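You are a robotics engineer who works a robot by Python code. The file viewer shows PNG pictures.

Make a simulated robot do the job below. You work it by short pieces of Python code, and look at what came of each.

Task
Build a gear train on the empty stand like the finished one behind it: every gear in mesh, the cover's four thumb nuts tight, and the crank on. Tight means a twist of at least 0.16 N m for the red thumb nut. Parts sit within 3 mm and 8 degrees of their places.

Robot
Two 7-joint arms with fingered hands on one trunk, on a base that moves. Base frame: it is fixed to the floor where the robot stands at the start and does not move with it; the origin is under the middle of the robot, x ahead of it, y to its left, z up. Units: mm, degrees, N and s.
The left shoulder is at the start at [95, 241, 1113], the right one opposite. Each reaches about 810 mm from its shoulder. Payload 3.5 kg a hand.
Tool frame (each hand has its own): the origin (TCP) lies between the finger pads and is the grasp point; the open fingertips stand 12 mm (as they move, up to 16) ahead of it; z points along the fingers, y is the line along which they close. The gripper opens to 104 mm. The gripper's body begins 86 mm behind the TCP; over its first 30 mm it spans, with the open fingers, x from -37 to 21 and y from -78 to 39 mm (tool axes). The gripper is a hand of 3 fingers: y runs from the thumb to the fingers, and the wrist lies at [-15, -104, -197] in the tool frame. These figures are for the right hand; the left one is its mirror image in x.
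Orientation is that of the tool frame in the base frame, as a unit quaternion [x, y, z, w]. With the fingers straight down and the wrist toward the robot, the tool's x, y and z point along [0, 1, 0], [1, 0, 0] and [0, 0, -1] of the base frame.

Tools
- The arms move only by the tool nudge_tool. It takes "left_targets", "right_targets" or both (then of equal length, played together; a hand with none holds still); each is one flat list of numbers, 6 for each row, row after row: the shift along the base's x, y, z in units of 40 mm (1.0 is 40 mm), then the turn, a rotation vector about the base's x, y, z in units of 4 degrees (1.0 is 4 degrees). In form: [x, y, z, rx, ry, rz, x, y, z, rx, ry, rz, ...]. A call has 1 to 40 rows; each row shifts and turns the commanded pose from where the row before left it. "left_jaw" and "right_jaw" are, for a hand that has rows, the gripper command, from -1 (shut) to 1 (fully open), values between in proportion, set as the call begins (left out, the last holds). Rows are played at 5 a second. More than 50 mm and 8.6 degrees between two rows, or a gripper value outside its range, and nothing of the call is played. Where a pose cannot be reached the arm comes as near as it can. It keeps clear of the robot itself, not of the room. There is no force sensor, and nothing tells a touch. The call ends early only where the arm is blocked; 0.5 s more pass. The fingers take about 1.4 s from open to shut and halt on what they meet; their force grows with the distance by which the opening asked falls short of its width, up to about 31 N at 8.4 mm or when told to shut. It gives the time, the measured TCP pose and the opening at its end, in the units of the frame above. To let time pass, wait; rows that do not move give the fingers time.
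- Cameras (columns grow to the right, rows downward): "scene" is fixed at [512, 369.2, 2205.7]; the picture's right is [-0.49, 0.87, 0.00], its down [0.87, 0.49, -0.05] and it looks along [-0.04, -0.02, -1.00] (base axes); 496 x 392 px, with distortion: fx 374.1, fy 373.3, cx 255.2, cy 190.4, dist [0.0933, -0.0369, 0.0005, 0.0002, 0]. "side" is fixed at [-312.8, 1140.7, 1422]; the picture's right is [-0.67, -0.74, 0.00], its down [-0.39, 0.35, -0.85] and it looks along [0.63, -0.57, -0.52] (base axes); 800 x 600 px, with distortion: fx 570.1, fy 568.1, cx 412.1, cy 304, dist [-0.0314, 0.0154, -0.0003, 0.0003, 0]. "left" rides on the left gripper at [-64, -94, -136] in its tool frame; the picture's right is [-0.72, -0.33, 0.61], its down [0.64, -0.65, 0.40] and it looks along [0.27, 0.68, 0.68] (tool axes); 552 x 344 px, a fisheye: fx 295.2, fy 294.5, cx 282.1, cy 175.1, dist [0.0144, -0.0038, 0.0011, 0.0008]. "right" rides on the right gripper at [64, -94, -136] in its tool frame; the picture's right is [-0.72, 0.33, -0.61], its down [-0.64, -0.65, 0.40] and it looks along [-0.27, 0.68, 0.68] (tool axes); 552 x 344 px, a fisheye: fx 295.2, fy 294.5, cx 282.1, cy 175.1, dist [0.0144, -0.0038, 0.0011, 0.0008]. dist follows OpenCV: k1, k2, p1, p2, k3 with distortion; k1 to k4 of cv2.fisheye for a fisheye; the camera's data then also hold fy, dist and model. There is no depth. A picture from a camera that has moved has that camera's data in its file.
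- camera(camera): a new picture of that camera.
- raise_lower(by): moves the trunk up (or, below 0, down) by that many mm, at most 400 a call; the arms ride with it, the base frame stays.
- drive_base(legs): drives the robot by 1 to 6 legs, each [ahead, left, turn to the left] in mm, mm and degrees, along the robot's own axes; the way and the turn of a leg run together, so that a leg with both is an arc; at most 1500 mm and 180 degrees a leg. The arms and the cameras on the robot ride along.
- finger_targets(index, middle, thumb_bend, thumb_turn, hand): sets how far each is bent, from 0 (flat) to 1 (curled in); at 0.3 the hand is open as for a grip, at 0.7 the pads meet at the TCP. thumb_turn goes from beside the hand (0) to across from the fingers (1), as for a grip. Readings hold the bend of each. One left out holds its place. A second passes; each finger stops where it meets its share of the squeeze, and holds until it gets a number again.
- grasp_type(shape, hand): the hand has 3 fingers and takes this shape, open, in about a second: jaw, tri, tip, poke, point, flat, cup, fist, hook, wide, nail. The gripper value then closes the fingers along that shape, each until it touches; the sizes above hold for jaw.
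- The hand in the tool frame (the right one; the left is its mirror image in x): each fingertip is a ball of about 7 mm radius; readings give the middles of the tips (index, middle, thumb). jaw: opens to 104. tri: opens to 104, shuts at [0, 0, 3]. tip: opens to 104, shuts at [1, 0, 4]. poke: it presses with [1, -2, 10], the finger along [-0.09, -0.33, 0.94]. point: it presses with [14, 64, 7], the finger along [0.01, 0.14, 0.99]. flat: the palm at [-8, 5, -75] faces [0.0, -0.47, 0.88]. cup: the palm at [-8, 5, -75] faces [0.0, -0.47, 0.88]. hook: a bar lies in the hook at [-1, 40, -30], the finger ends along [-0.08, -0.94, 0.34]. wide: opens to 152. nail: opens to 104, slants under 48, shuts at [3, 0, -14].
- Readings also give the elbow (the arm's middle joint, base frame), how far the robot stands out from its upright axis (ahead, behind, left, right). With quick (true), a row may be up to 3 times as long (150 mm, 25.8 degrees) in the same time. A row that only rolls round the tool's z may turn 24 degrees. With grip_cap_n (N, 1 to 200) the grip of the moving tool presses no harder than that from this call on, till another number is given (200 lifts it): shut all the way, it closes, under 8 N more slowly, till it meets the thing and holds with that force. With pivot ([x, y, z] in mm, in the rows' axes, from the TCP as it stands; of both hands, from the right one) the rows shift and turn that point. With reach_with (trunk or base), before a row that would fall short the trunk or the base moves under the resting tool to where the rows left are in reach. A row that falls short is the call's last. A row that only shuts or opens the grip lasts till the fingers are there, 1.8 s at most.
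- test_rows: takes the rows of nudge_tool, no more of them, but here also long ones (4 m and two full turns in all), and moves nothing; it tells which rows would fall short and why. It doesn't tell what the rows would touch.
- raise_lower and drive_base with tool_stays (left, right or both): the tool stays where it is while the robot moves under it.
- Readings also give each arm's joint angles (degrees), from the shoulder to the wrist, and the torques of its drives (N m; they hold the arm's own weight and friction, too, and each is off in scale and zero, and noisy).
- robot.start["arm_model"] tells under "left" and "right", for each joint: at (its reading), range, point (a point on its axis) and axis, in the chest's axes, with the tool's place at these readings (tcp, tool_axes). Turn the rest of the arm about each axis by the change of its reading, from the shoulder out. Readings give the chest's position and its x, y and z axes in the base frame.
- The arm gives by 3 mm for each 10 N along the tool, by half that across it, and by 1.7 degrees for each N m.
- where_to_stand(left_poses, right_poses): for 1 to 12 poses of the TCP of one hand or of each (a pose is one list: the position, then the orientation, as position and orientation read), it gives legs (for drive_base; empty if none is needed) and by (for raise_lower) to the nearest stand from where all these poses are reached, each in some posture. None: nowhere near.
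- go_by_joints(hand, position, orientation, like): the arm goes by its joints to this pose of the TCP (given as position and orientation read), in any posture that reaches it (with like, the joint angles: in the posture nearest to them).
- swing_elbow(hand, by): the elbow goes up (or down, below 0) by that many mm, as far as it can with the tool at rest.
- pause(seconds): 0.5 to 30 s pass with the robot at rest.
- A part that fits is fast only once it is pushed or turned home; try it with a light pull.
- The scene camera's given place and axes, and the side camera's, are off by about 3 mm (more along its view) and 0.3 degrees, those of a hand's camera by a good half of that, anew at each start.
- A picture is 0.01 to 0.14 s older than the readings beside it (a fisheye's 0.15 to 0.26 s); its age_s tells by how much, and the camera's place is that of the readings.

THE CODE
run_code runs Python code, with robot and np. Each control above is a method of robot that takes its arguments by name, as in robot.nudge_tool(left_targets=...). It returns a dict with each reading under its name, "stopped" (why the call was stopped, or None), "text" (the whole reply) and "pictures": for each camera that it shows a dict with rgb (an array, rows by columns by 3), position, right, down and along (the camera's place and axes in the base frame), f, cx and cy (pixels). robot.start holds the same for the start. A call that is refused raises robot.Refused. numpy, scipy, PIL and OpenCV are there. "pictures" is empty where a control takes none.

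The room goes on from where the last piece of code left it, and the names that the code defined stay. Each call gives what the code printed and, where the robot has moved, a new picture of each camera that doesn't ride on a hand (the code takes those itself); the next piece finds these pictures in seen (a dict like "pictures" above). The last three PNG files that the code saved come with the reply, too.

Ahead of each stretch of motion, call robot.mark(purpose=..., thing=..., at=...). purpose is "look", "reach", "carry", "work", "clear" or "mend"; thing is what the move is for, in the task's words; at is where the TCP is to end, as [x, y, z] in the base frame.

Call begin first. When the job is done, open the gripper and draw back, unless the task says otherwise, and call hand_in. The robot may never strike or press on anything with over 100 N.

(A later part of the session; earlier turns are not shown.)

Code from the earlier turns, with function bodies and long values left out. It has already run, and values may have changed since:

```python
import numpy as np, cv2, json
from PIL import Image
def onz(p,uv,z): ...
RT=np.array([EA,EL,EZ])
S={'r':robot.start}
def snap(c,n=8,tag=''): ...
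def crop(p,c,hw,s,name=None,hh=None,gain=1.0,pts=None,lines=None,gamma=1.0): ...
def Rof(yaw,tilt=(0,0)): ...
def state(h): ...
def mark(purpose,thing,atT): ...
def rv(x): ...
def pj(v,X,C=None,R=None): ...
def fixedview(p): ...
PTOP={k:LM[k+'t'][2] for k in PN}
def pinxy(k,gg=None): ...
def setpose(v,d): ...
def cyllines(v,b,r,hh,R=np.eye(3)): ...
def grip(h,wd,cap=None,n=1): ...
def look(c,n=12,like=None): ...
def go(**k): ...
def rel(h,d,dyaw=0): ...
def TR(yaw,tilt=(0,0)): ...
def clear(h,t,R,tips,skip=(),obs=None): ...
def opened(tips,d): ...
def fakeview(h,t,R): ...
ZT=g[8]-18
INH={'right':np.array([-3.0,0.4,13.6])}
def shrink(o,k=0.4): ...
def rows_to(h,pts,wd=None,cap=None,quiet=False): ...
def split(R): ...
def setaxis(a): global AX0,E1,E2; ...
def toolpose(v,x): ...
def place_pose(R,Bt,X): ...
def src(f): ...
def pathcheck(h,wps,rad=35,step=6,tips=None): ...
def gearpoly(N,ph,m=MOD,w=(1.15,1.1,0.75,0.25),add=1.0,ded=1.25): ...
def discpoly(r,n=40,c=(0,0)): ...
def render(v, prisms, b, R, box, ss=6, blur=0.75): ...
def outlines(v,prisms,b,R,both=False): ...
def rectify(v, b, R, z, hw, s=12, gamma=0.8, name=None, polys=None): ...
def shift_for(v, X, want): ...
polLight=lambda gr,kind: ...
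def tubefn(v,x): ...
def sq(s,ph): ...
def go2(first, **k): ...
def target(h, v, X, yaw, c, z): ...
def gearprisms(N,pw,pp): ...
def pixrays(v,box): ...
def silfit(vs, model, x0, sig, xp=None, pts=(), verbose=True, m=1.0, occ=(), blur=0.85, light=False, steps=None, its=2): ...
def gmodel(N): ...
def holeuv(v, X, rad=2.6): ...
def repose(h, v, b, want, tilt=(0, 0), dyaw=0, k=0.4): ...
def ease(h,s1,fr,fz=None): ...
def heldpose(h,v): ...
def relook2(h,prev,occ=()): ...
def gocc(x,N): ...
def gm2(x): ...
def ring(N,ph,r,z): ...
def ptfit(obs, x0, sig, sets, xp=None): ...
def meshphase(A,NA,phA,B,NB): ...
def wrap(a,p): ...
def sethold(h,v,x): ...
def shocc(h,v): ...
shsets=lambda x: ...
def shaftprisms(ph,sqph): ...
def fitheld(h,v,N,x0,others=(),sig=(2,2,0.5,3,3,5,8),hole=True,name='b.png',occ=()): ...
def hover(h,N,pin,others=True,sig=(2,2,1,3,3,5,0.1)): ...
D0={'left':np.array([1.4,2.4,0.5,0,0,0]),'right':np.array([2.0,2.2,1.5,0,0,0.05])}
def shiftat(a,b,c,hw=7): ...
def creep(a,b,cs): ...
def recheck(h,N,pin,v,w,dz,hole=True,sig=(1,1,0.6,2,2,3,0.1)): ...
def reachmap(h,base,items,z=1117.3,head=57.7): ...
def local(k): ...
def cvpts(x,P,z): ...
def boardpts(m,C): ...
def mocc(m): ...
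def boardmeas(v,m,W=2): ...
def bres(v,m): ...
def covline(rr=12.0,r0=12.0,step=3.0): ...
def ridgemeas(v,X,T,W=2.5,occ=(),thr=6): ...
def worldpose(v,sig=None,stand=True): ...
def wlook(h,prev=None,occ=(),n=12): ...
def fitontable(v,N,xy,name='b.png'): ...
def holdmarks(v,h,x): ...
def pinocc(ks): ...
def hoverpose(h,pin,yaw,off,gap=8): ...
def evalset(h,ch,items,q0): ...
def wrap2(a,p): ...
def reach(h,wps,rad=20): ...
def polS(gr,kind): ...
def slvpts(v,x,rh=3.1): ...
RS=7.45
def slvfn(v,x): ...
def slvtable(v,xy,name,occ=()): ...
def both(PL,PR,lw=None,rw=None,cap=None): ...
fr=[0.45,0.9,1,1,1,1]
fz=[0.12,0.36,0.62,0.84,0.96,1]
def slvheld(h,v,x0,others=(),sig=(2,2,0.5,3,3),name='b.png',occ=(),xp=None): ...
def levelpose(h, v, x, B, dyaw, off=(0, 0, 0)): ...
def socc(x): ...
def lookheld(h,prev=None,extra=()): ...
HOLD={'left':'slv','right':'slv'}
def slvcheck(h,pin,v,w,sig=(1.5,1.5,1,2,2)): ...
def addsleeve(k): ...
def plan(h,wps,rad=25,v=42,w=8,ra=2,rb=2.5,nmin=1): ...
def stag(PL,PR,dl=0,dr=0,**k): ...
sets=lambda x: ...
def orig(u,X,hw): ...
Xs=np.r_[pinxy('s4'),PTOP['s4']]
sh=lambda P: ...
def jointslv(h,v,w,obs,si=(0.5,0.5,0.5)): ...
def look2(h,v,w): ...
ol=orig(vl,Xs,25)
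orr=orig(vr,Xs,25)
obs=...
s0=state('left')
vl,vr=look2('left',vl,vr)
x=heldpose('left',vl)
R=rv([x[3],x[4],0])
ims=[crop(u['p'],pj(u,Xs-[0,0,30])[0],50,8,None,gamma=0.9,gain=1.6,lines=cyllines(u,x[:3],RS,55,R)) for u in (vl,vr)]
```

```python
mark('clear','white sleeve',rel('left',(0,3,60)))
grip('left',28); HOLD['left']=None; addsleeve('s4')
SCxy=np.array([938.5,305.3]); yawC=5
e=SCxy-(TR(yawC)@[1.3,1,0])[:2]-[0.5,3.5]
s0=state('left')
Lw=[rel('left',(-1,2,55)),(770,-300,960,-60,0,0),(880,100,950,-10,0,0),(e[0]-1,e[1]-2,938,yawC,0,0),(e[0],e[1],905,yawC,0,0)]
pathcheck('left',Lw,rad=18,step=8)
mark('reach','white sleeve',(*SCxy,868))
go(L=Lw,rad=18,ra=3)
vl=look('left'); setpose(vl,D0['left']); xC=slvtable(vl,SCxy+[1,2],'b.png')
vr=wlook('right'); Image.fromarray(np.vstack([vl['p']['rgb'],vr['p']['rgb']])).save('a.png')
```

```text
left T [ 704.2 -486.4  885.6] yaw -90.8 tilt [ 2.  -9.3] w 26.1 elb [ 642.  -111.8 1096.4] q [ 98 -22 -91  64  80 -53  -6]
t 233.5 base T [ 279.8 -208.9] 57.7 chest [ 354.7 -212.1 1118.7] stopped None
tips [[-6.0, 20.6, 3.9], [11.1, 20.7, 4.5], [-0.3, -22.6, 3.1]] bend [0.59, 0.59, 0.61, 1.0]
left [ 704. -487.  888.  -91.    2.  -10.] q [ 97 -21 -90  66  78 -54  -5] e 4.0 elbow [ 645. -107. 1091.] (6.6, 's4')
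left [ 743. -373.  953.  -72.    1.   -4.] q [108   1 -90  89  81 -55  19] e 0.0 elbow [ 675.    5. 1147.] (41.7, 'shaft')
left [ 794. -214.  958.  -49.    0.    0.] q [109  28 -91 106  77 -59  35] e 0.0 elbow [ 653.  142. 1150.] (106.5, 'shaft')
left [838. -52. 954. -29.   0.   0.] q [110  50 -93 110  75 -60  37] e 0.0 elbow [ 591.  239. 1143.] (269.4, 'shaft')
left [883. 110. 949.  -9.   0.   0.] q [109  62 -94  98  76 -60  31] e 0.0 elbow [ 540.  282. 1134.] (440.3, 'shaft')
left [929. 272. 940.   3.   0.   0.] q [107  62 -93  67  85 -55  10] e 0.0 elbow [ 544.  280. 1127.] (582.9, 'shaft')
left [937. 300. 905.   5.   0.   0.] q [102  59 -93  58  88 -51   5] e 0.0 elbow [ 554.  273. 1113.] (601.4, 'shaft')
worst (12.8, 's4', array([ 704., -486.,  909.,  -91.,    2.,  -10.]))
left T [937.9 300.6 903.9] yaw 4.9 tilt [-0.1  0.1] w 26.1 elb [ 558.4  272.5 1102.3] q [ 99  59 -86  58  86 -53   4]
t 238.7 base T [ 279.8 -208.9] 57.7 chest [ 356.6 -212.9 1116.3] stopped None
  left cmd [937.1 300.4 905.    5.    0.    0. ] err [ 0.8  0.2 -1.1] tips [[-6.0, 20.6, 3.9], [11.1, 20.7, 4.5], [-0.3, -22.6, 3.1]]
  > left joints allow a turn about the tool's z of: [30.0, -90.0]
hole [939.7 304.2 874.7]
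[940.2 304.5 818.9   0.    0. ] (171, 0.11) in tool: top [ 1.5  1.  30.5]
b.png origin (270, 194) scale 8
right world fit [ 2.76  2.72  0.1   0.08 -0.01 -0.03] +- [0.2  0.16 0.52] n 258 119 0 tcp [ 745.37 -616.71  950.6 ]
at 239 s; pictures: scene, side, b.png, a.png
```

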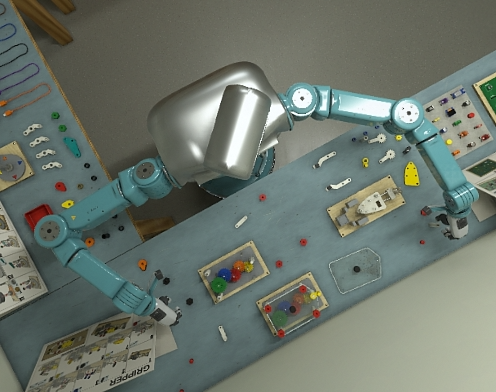

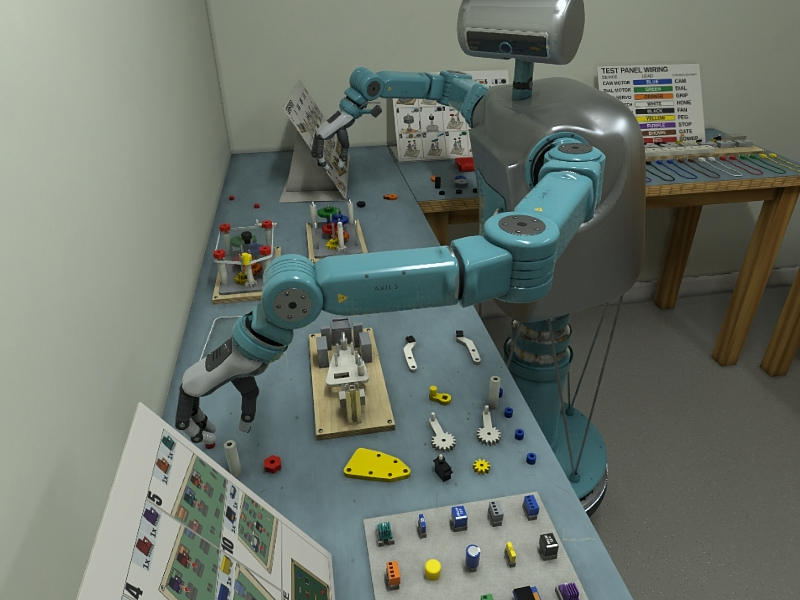

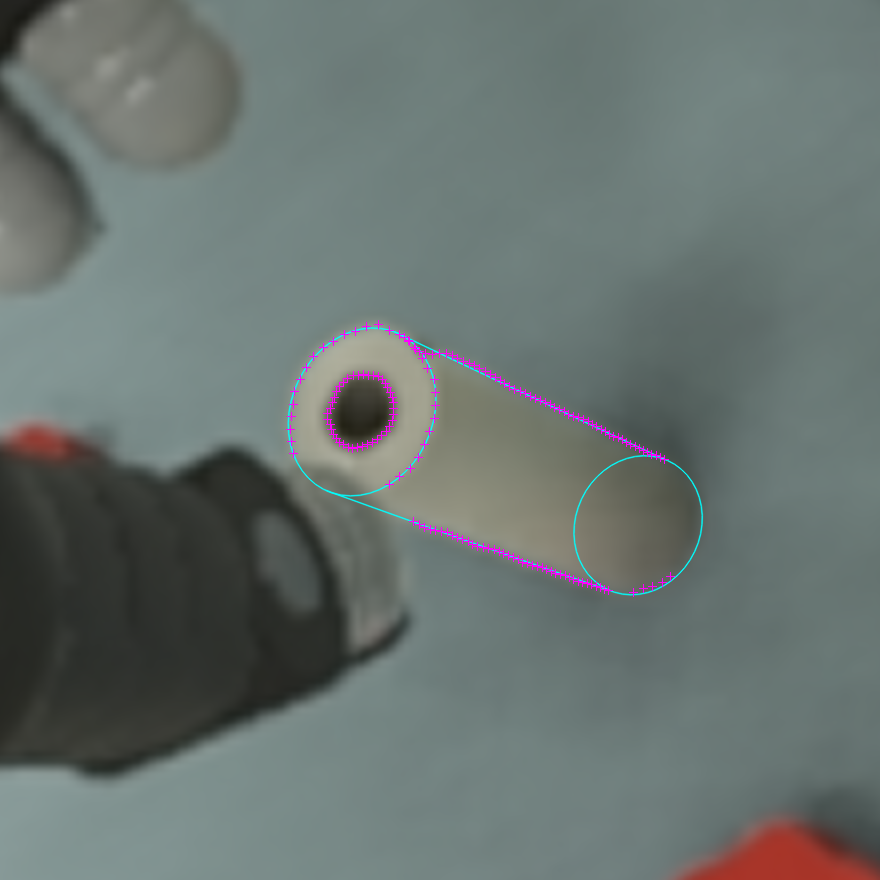

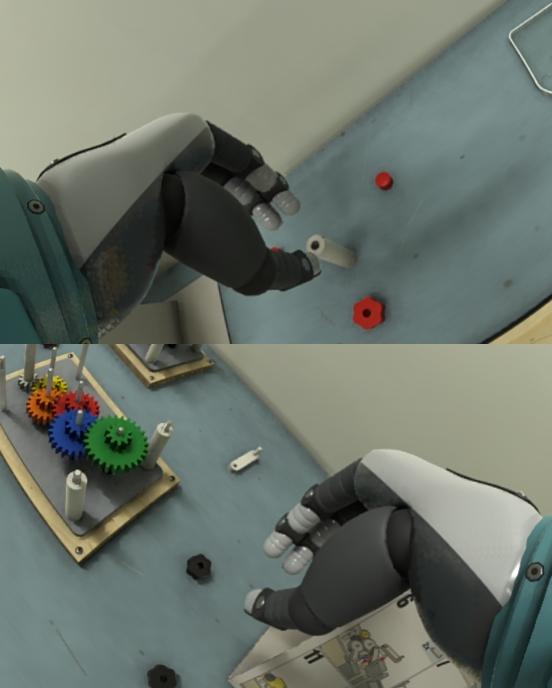

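```python
sl=np.array(target('left',vl,xC,5,(1.2,1.0),xC[2]+55-6)); print(state('left'),sl)
rows_to('left',ease('left',sl,fr,fz))
vl=look('left'); setpose(vl,D0['left']); xC=slvtable(vl,xC[:2],'b.png')
for P in ((760,-480,965,15),(750,-470,965,30),(770,-500,965,30),(740,-500,965,30),(750,-520,965,35),(790,-500,965,35)):
    f=fakeview('right',P[:3],TR(P[3])); print(P,np.round(f['C']),[np.round(pj(f,np.array([np.r_[pinxy(k),z] for z in (900,965)]))).tolist() for k in ('s1','s2')],reach('right',[(*P,0,0)]))
```

```text
[937.1 300.4 905.    5.    0.    0. ] [937.1 300.6 868.5   5.    0.    0. ]
left T [937.1 302.4 866.8] yaw 4.9 tilt [-0.1  0.1] w 26.1 elb [ 557.6  268.5 1087. ] q [ 94  59 -86  57  85 -48   4]
t 240.3 base T [ 279.8 -208.9] 57.7 chest [ 356.6 -212.9 1116.3] stopped None
  left cmd [937.1 300.6 868.5   5.    0.    0. ] err [ 0.1  1.7 -1.7] tips [[-6.0, 20.6, 3.9], [11.1, 20.7, 4.5], [-0.3, -22.6, 3.1]]
hole [939.8 306.2 874.7]
[940.3 306.4 819.2  -0.   -0. ] (157, 0.15) in tool: top [ 1.5  1.9 -6.9]
b.png origin (240, 181) scale 8
(760, -480, 965, 15) [ 652. -443. 1098.] [[[70.0, 141.0], [77.0, 82.0]], [[163.0, 97.0], [193.0, 45.0]]] ok
(750, -470, 965, 30) [ 636. -462. 1098.] [[[120.0, 123.0], [142.0, 66.0]], [[212.0, 107.0], [249.0, 63.0]]] ok
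(770, -500, 965, 30) [ 656. -492. 1098.] [[[88.0, 96.0], [103.0, 34.0]], [[183.0, 84.0], [215.0, 35.0]]] ok
(740, -500, 965, 30) [ 626. -492. 1098.] [[[122.0, 91.0], [145.0, 33.0]], [[208.0, 82.0], [243.0, 37.0]]] ok
(750, -520, 965, 35) [ 636. -522. 1098.] [[[121.0, 70.0], [144.0, 13.0]], [[207.0, 71.0], [241.0, 26.0]]] right hand would fall short: row 5 (row 5: joint 7 at its end (1 is at the shoulder); short by 5.0 mm and 2.0 degrees; another posture of the arm reaches the la
(790, -500, 965, 35) [ 676. -502. 1098.] [[[79.0, 91.0], [92.0, 28.0]], [[178.0, 86.0], [209.0, 36.0]]] ok
at 240 s; pictures: scene, side, b.png
```

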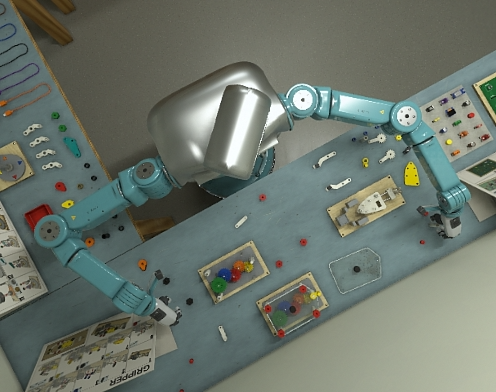

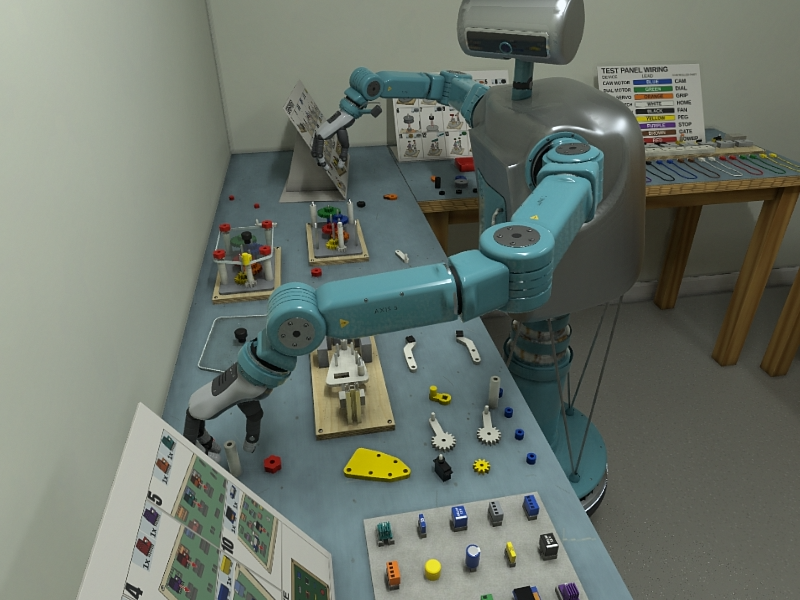

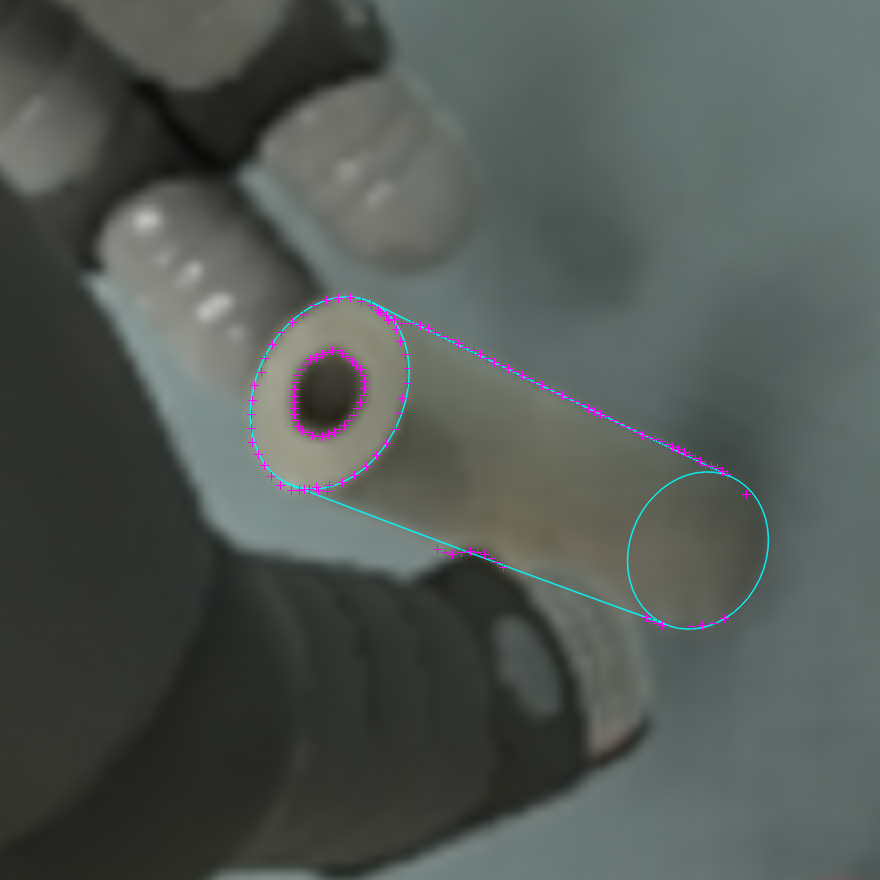

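```python
r=grip('left',-10,cap=5,n=2)
vl=look('left'); setpose(vl,D0['left']); xC=slvheld('left',vl,xC)
```

```text
left T [937.  302.4 867.1] yaw 4.9 tilt [-0.1 -0. ] w 6.8 elb [ 557.6  268.5 1087. ] q [ 94  59 -86  57  85 -48   4]
t 241.7 base T [ 279.8 -208.9] 57.7 chest [ 356.5 -212.9 1116.4] stopped None
tips [[-6.3, 12.6, 3.9], [12.4, 10.3, 4.3], [-0.3, -10.1, 3.0]] bend [0.65, 0.67, 0.68, 1.0]
sleeve [939.92 306.29 819.27  -1.07   2.45] +- [0.25 0.2  0.4  0.19 0.22] (140, 0.17) [140] | in tool: bottom [ 1.47  1.61 48.33] top [ 2.18  4.06 -6.61]
at 242 s; pictures: scene, side, b.png
```

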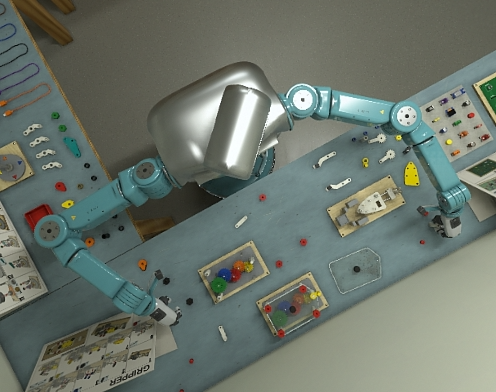

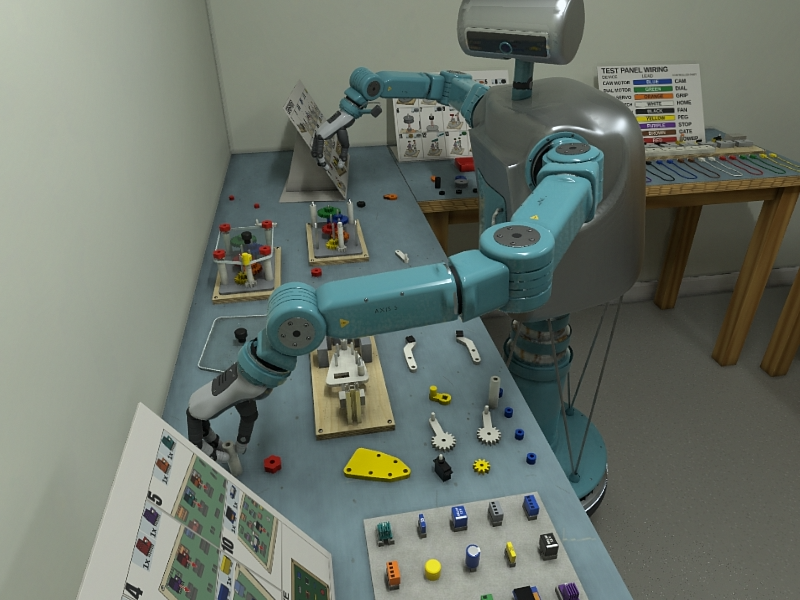

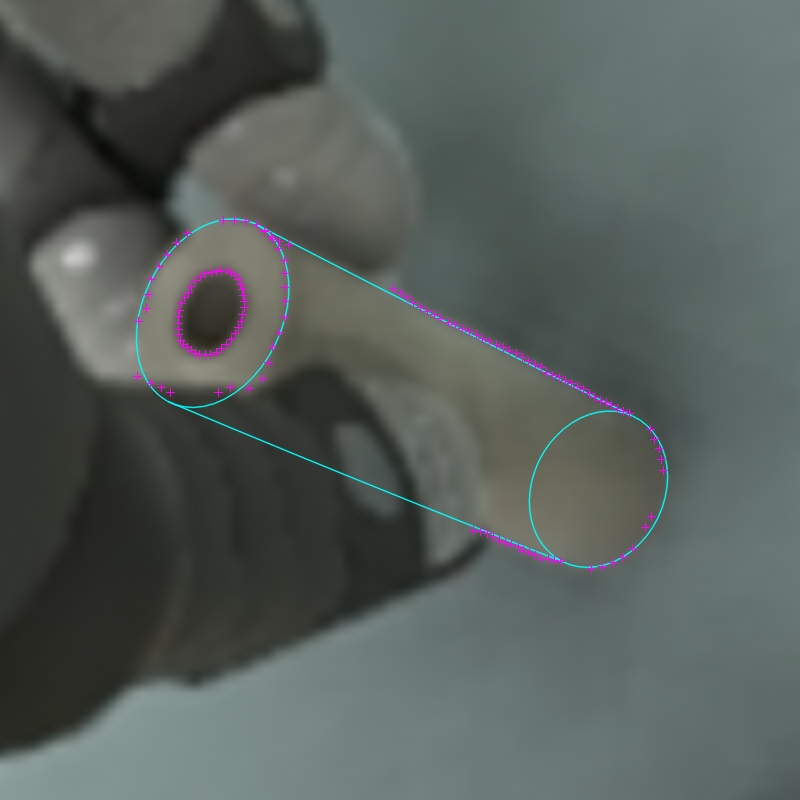

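```python
HOLD['left']='slv'
hl=levelpose('left',vl,xC,np.r_[pinxy('s2'),PTOP['s2']+12],-30); hl[3:]=[-25,hl[4]*0.5,hl[5]*0.5]
hl[:3]=np.r_[pinxy('s2'),PTOP['s2']+12]-RT@Rof(hl[3],hl[4:6])@INH['left']-[2,2,-0.5]; print(hl)
Lw=[rel('left',(-3,-5,70)),(860,50,972,-10,0,0),(hl[0]+4,hl[1]+30,hl[2]+14,*hl[3:]),hl]
Rw=[(748,-550,960,17,0,0),(752,-485,965,26,0,0)]
mark('carry','white sleeve',np.r_[pinxy('s2'),887])
go(L=Lw,R=Rw,rad=25,v=40,ra=3.5,rb=3)
def fresh(h): return dict(cam=h,t=D0[h][:3].copy(),t0=np.zeros(3),Rt=np.eye(3),Rt0=np.eye(3))
vl,vr,xC=slvcheck('left','s2',None,fresh('right'),sig=(2,2,1,3,3))
```

```text
[ 799.  -348.4  963.7  -25.    -0.2   -1.3]
left T [ 798.6 -348.3  961.1] yaw -25.1 tilt [-0.1 -1.3] w 6.9 elb [ 674.8  -10.1 1147.5] q [108  -2 -89  87  61 -76  68]
right T [ 752.3 -485.1  964. ] yaw 26.1 tilt [-0.2  0. ] w 22.1 elb [ 463.  -740.  1153.9] q [ 131   76 -112  128  -98   58 -151]
t 246.6 base T [ 279.8 -208.9] 57.7 chest [ 356.9 -211.5 1117.8] stopped None
  left cmd [ 799.  -348.4  963.7  -25.    -0.2   -1.3] err [-0.4  0.2 -2.6] tips [[-6.3, 12.6, 3.9], [10.9, 10.1, 3.1], [-0.1, -9.9, 2.3]]
  right cmd [ 752. -485.  965.   26.    0.    0.] err [ 0.3 -0.1 -1. ] tips [[5.9, 18.9, 4.6], [-11.1, 19.1, 4.4], [-0.5, -19.9, 3.0]]
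  > left joints allow a turn about the tool's z of: [100.0, -50.0]
  > right joints allow a turn about the tool's z of: [340.0, -10.0]
left stand fit [ 2.67  2.05  0.11  0.21  0.39 -0.05] +- [0.33 0.13 0.18] n 327 med 0.19 tcp [ 801.24 -346.22  961.21]
by hand pose [ 0.1 -0.4] [912.9   0.5   1.7]
right stand fit [ 1.93  1.69 -0.8   0.14 -0.01 -0.04] +- [0.21 0.24 0.28] n 381 med 0.11 tcp [ 754.24 -483.37  963.2 ]
sleeve [ 804.56 -345.11  915.      1.43   -1.38] +- [0.2  0.14 0.12 0.16 0.21] (201, 0.25) [102, 99] | in tool: bottom [ 2.07  1.9  46.26] top [ 0.68  2.03 -8.72]
pin-part [-0.4 -0.8] gap 12.1
at 247 s; pictures: scene, side, b.png, a.png
```

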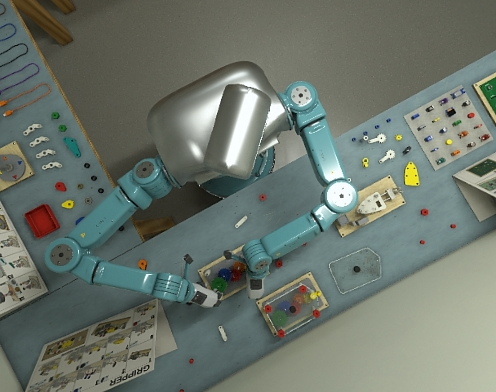

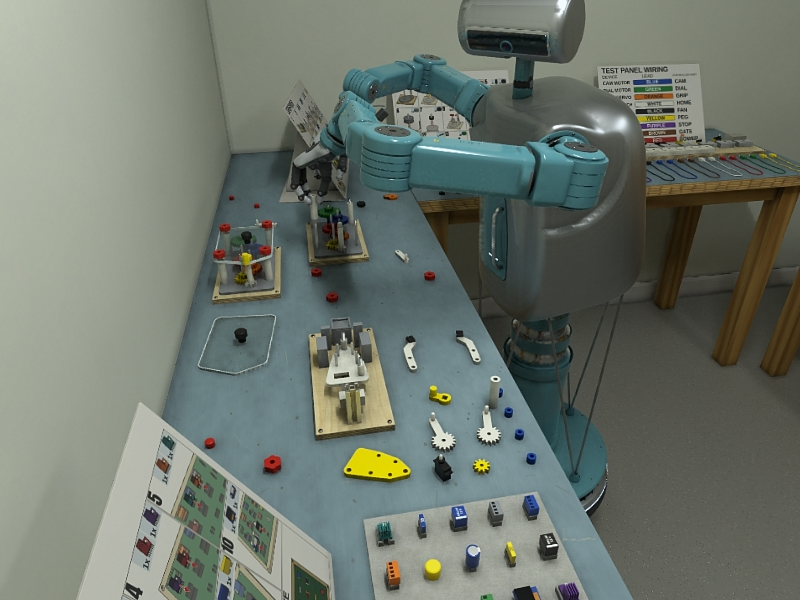

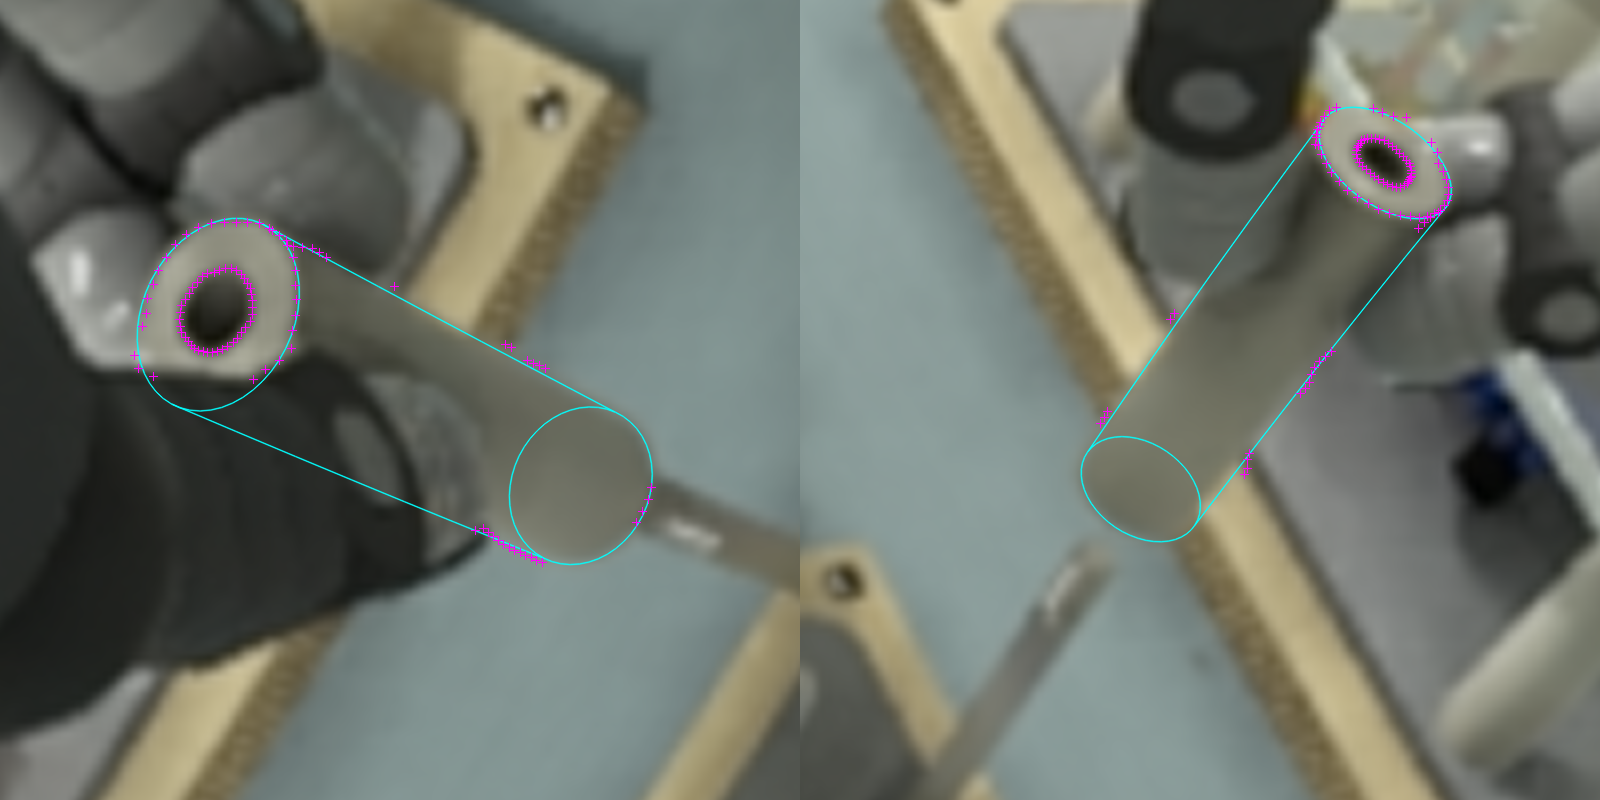

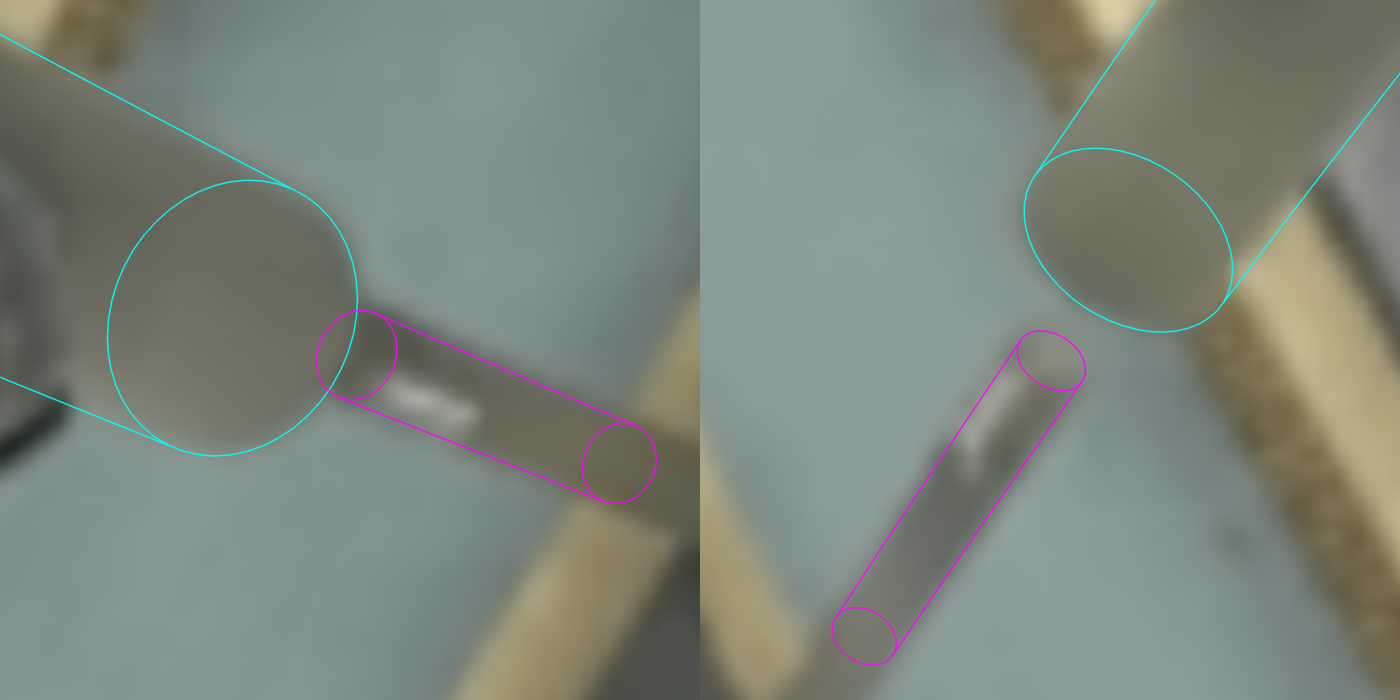

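```python
def polS(gr,kind):
    L=gr.mean(2); warm=gr[...,0]-gr[...,2]
    return np.where(((kind==3)|(kind==1))[:,None],-L,np.sqrt(L**2+(1.2*warm)**2))
xC=slvheld('left',vl,xC,others=[vr],sig=(1,1,1,2,2)); print(pinxy('s2')-xC[:2])
s1=repose('left',vl,xC[:3],np.r_[pinxy('s2'),PTOP['s2']+3.2],tilt=(-xC[3],-xC[4])); print(s1)
rows_to('left',ease('left',s1,[0.5,0.9,1,1],[0.3,0.7,0.92,1]))
vl,vr,xC=slvcheck('left','s2',vl,vr)
```

```text
sleeve [ 804.25 -345.08  915.14    1.51   -1.21] +- [0.11 0.07 0.11 0.09 0.13] (309, 0.25) [148, 161] | in tool: bottom [ 1.97  1.61 46.11] top [ 0.58  1.92 -8.87]
[-0.1 -0.8]
[ 799.9 -347.7  954.8  -25.    -1.7   -0.1]
left T [ 800.8 -347.5  952.4] yaw -25.1 tilt [-2. -0.] w 6.9 elb [ 677.    -4.6 1138.1] q [107  -1 -89  87  61 -74  68]
t 247.7 base T [ 279.8 -208.9] 57.7 chest [ 357.  -211.8 1117.8] stopped None
  left cmd [ 799.9 -347.7  954.8  -25.    -1.7   -0.1] err [ 0.9  0.2 -2.4] tips [[-6.3, 12.6, 3.9], [10.9, 10.1, 3.1], [-0.1, -9.9, 2.3]]
left stand fit [ 1.51  2.49  0.65  0.19  0.45 -0.1 ] +- [0.31 0.12 0.18] n 330 med 0.18 tcp [ 802.29 -344.98  953.05]
by hand pose [-0.1 -0.6] [906.9  -0.3   0.1]
right stand fit [ 1.97  2.24 -0.45  0.07 -0.06  0.07] +- [0.22 0.25 0.27] n 363 med 0.10 tcp [ 754.32 -483.27  963.45]
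sleeve [ 804.41 -345.32  906.64   -0.34    0.04] +- [0.11 0.06 0.11 0.09 0.14] (311, 0.31) [146, 165] | in tool: bottom [ 2.04  1.78 46.39] top [ 0.65  2.01 -8.59]
pin-part [-0.3 -0.6] gap 3.7
at 248 s; pictures: scene, side, b.png, a.png
```

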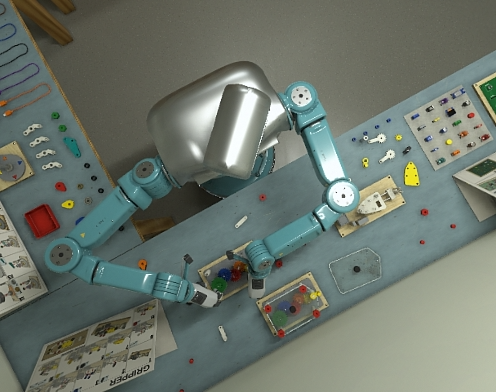

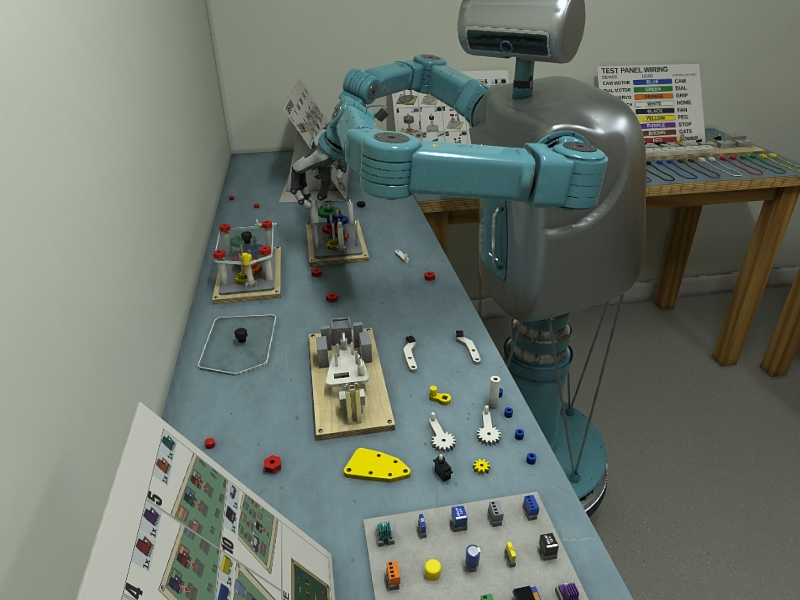

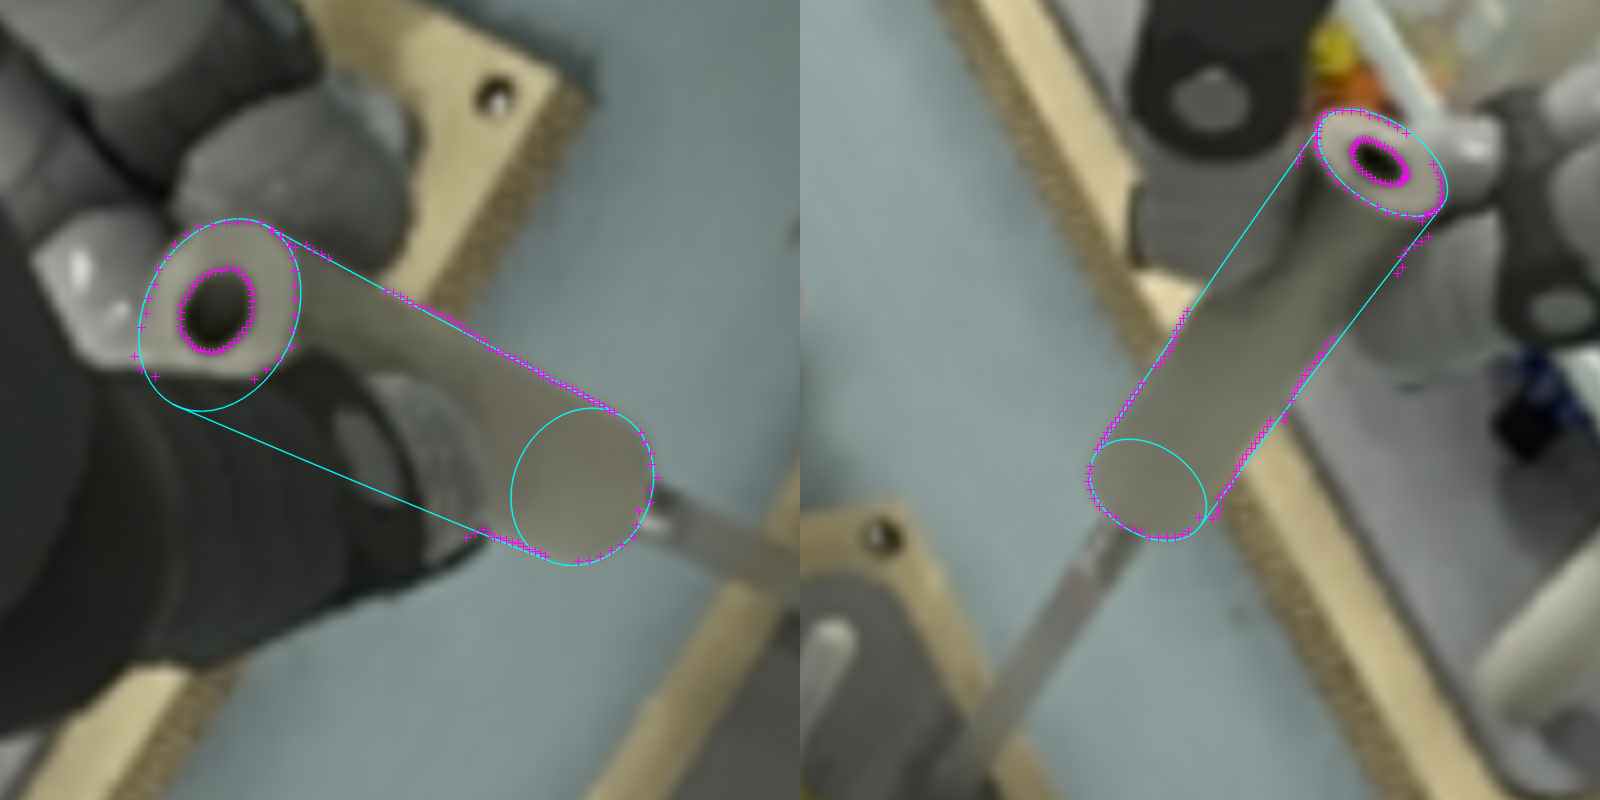

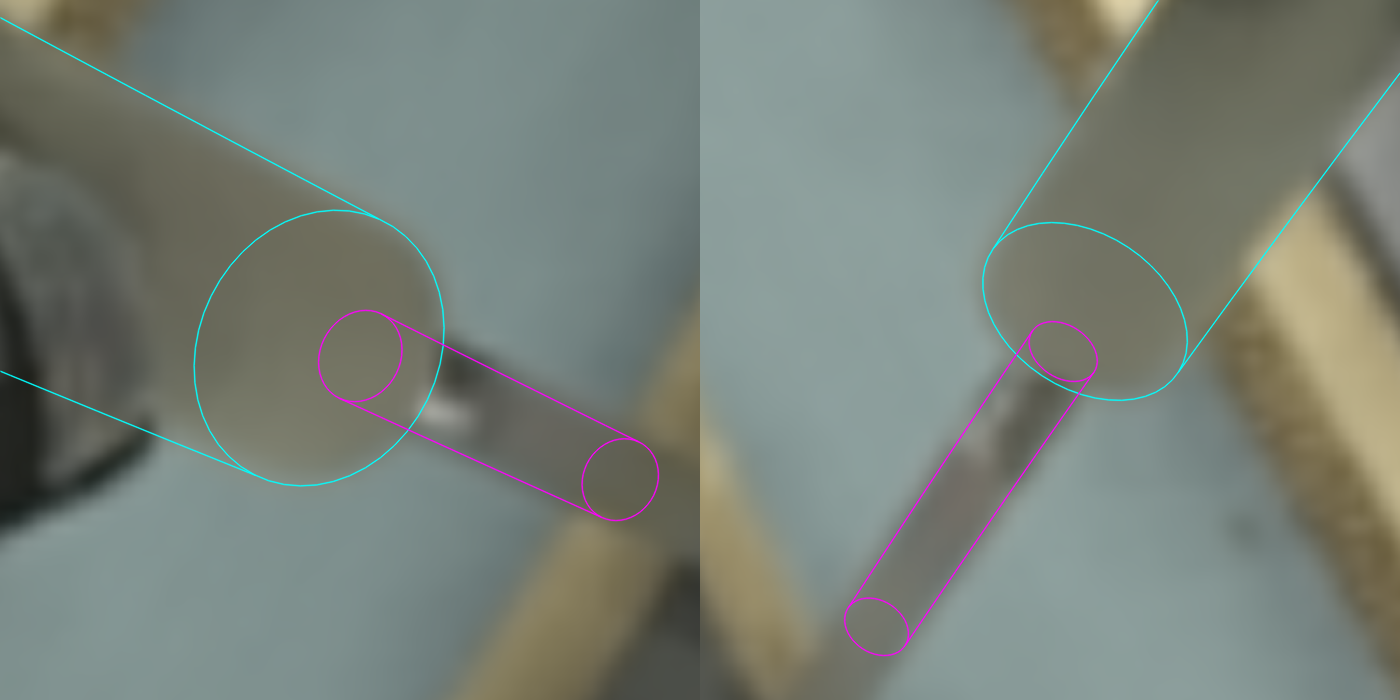

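```python
s0=state('left'); o=shrink(pinxy('s2')-xC[:2])
rows_to('left',[s0+[o[0],o[1],-z,0,0,0] for z in (1.5,3.3,5.2,7.4,10,12.5,14)])
vl,vr,xC=slvcheck('left','s2',vl,vr)
T_=S['r']['left_fingertips']; print([clear('left',vl['t']-[0,0,dz],vl['Rt'],TT,skip=('s2',)) for dz in (40,46,52) for TT in (T_,opened(T_,21))])
```

```text
left T [ 800.4 -346.3  939.3] yaw -25.1 tilt [-2. -0.] w 7.3 elb [ 676.9   -5.7 1133.7] q [105  -1 -90  88  59 -73  69]
t 249.4 base T [ 279.8 -208.9] 57.7 chest [ 357.  -211.7 1117.8] stopped None
  left cmd [ 799.8 -348.   940.8  -25.    -1.7   -0.1] err [ 0.6  1.7 -1.5] tips [[-5.5, 12.6, 4.2], [10.9, 10.1, 3.1], [0.9, -10.6, 3.2]]
left stand fit [ 1.91  1.08  0.81  0.16  0.44 -0.14] +- [0.28 0.11 0.17] n 312 med 0.20 tcp [ 802.3  -345.21  940.11]
by hand pose [-0.3 -0.3] [893.7  -0.4   0. ]
right stand fit [ 1.94  2.12 -0.53  0.03 -0.08  0.08] +- [0.21 0.25 0.28] n 366 med 0.10 tcp [ 754.32 -483.25  963.47]
sleeve [ 804.22 -345.52  893.81   -0.66    0.41] +- [0.11 0.06 0.11 0.09 0.14] (312, 0.25) [144, 168] | in tool: bottom [ 2.    1.57 46.28] top [ 1.01  2.02 -8.71]
pin-part [-0.1 -0.4] gap -9.1
[(18.2, 'p1'), (13.7, 'shaft'), (15.0, 'p1'), (11.9, 'shaft'), (12.9, 'p1'), (10.3, 'shaft')]
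at 249 s; pictures: scene, side, b.png, a.png
```

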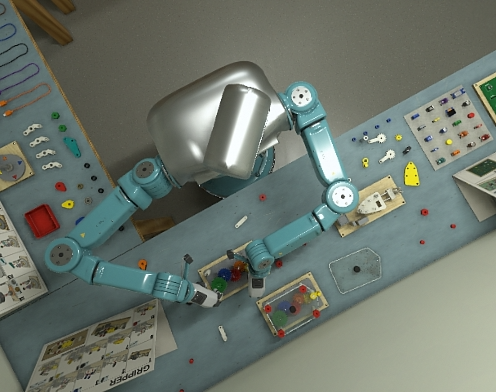

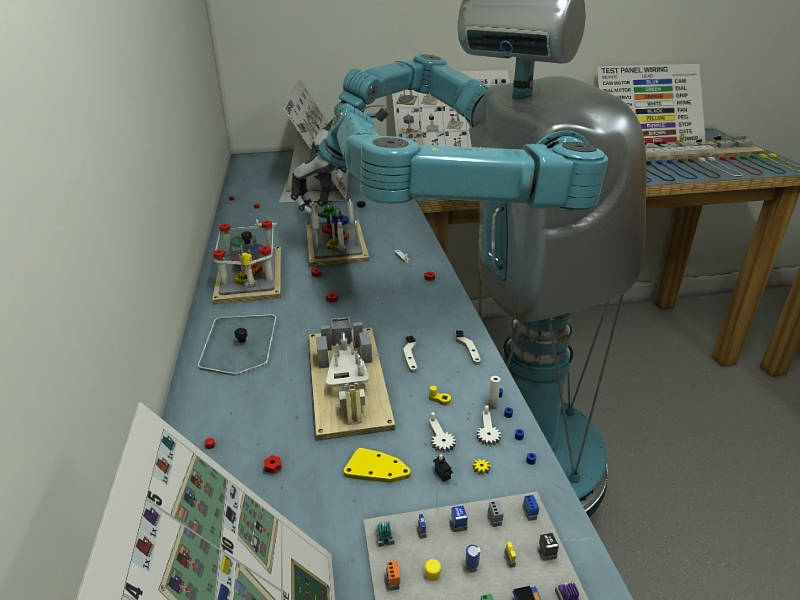

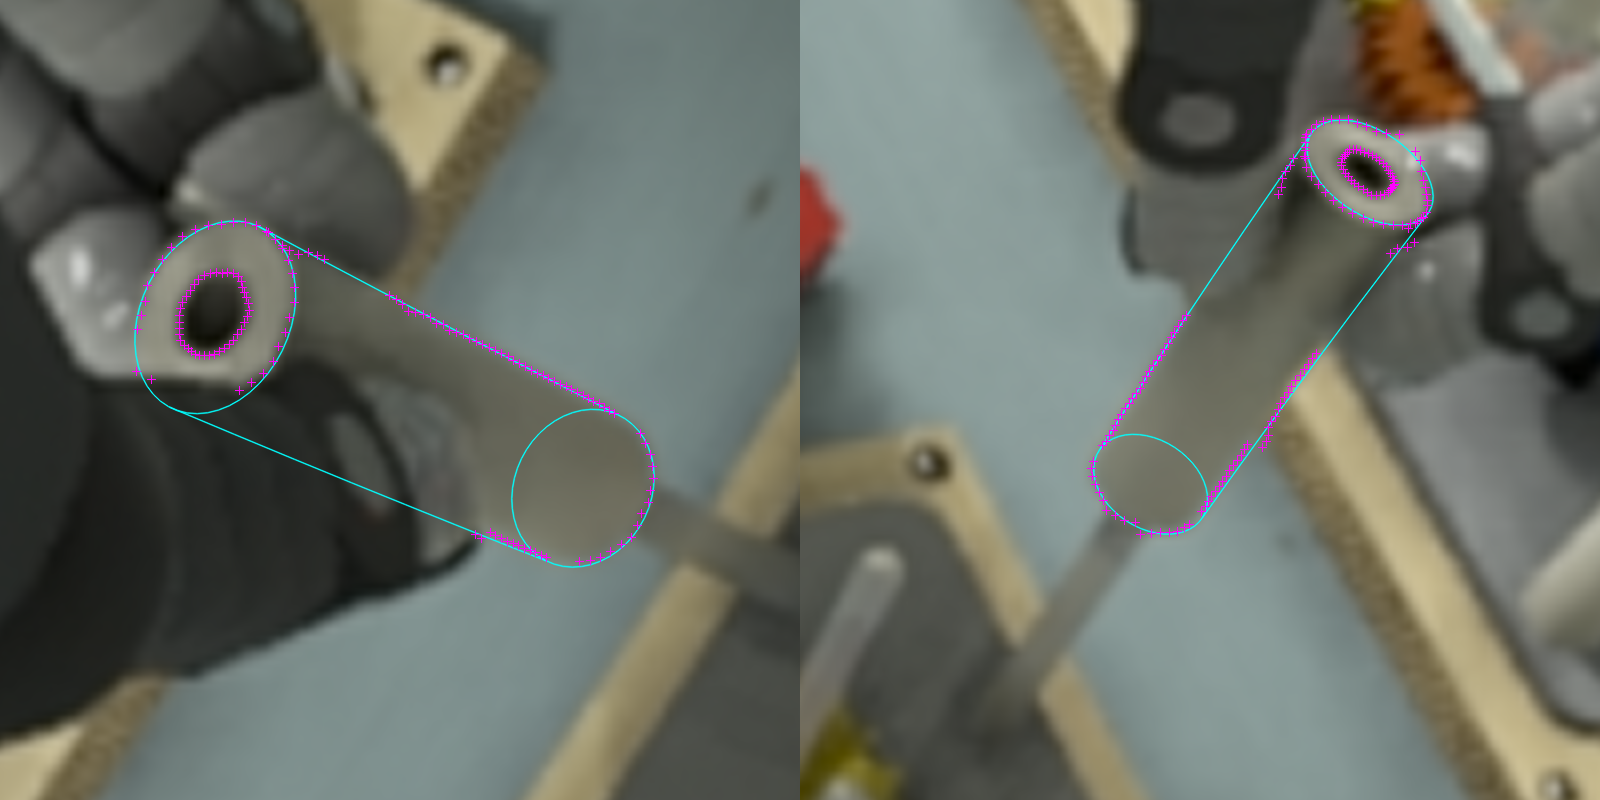

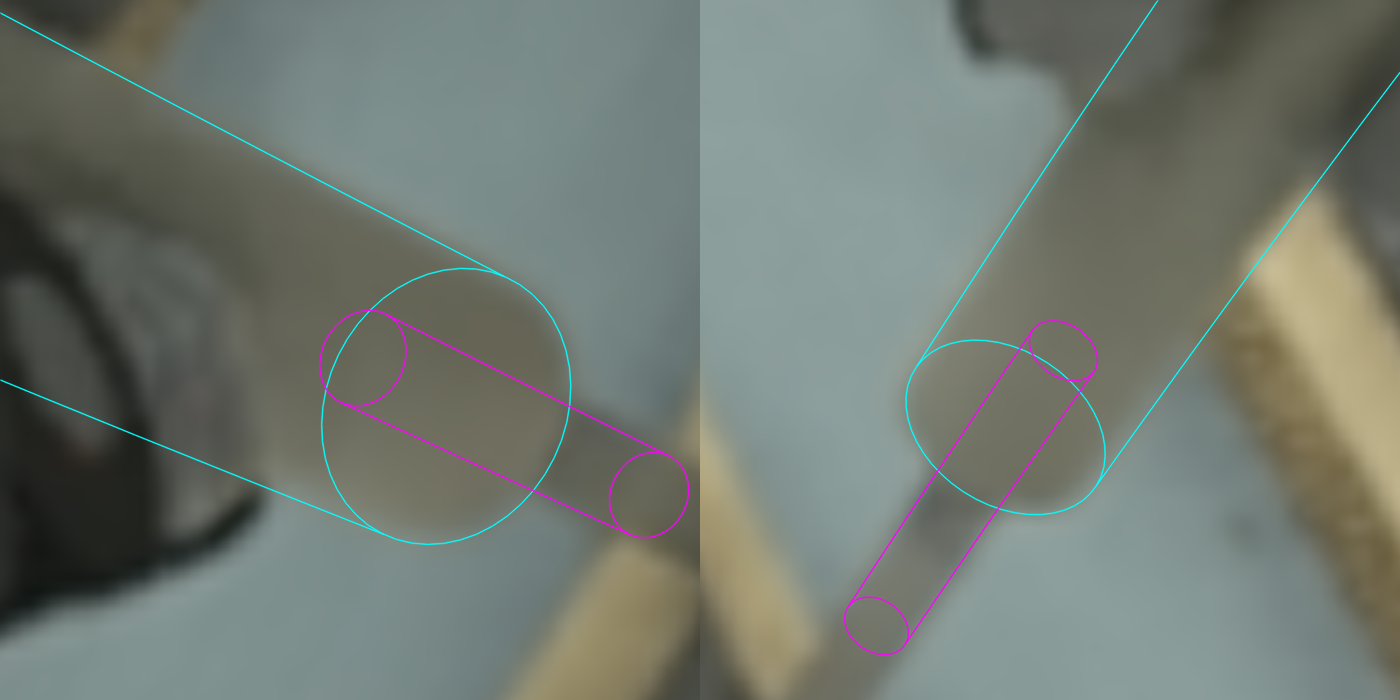

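```python
s0=state('left')
rows_to('left',[s0+[-0.1,-0.3*min(1,z/10),-z,0,0,0] for z in (2.5,7,14,23,33,42,48,51.5,53)])
vl=lookheld('left',vl); x=heldpose('left',vl); print(x)
xx=slvheld('left',vl,x,sig=(1,1,1,2,2))
sc=fixedview(snap('scene',12)); sd=fixedview(snap('side',12))
for u in (sc,sd): print(onz(u,holeuv(u,np.r_[552.7,234,ZT+55],3.35),ZT+55))
for yaw in (-60,-45,-30,-15,0):
    print(yaw,reach('left',[rel('left',(0,0,55)),(720,-50,960,(yaw-25)/2,0,0),(556,225,940,yaw,0,0),(552,231,868,yaw,0,0)]))
```

```text
left T [ 801.3 -348.9  887.1] yaw -25.1 tilt [-2. -0.] w 7.9 elb [ 677.9   -7.8 1105.9] q [101  -1 -95  87  54 -69  72]
t 251.5 base T [ 279.8 -208.9] 57.7 chest [ 355.4 -211.1 1117.7] stopped None
  left cmd [ 799.7 -348.3  887.8  -25.    -1.7   -0.1] err [ 1.7 -0.6 -0.7] tips [[-5.5, 12.6, 4.2], [10.9, 10.1, 3.1], [0.4, -11.1, 3.0]]
left stand fit [ 0.2   3.11 -0.41  0.15  0.27 -0.11] +- [0.13 0.06 0.15] n 249 med 0.21 tcp [ 801.53 -345.79  886.69]
[ 803.6 -346.1  840.4   -0.7    0.2    0.     0. ]
sleeve [ 804.06 -345.81  840.54   -0.14   -0.2 ] +- [0.42 0.08 0.66 0.12 0.32] (117, 0.21) [117] | in tool: bottom [ 2.46  1.87 46.11] top [ 0.82  2.15 -8.86]
numpy/_core/fromnumeric.py:3860: RuntimeWarning: Mean of empty slice.
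  return _methods._mean(a, axis=axis, dtype=dtype,
numpy/_core/_methods.py:144: RuntimeWarning: invalid value encountered in divide
  ret = ret.dtype.type(ret / rcount)
Traceback (most recent call last):
  File "code216", line 6, in <module>
    for u in (sc,sd): print(onz(u,holeuv(u,np.r_[552.7,234,ZT+55],3.35),ZT+55))
                                  ~~~~~~^^^^^^^^^^^^^^^^^^^^^^^^^^^^^^^
  File "code96", line 46, in holeuv
    x0,y0=int(c[0])-12,int(c[1])-12; sub=im[y0:y0+25,x0:x0+25]; U,Vv=np.meshgrid(np.arange(x0,x0+25),np.arange(y0,y0+25)); d=np.hypot(U-c[0],Vv-c[1])
          ~~~^^^^^^
ValueError: cannot convert float NaN to integer
at 251 s; pictures: scene, side, b.png
```

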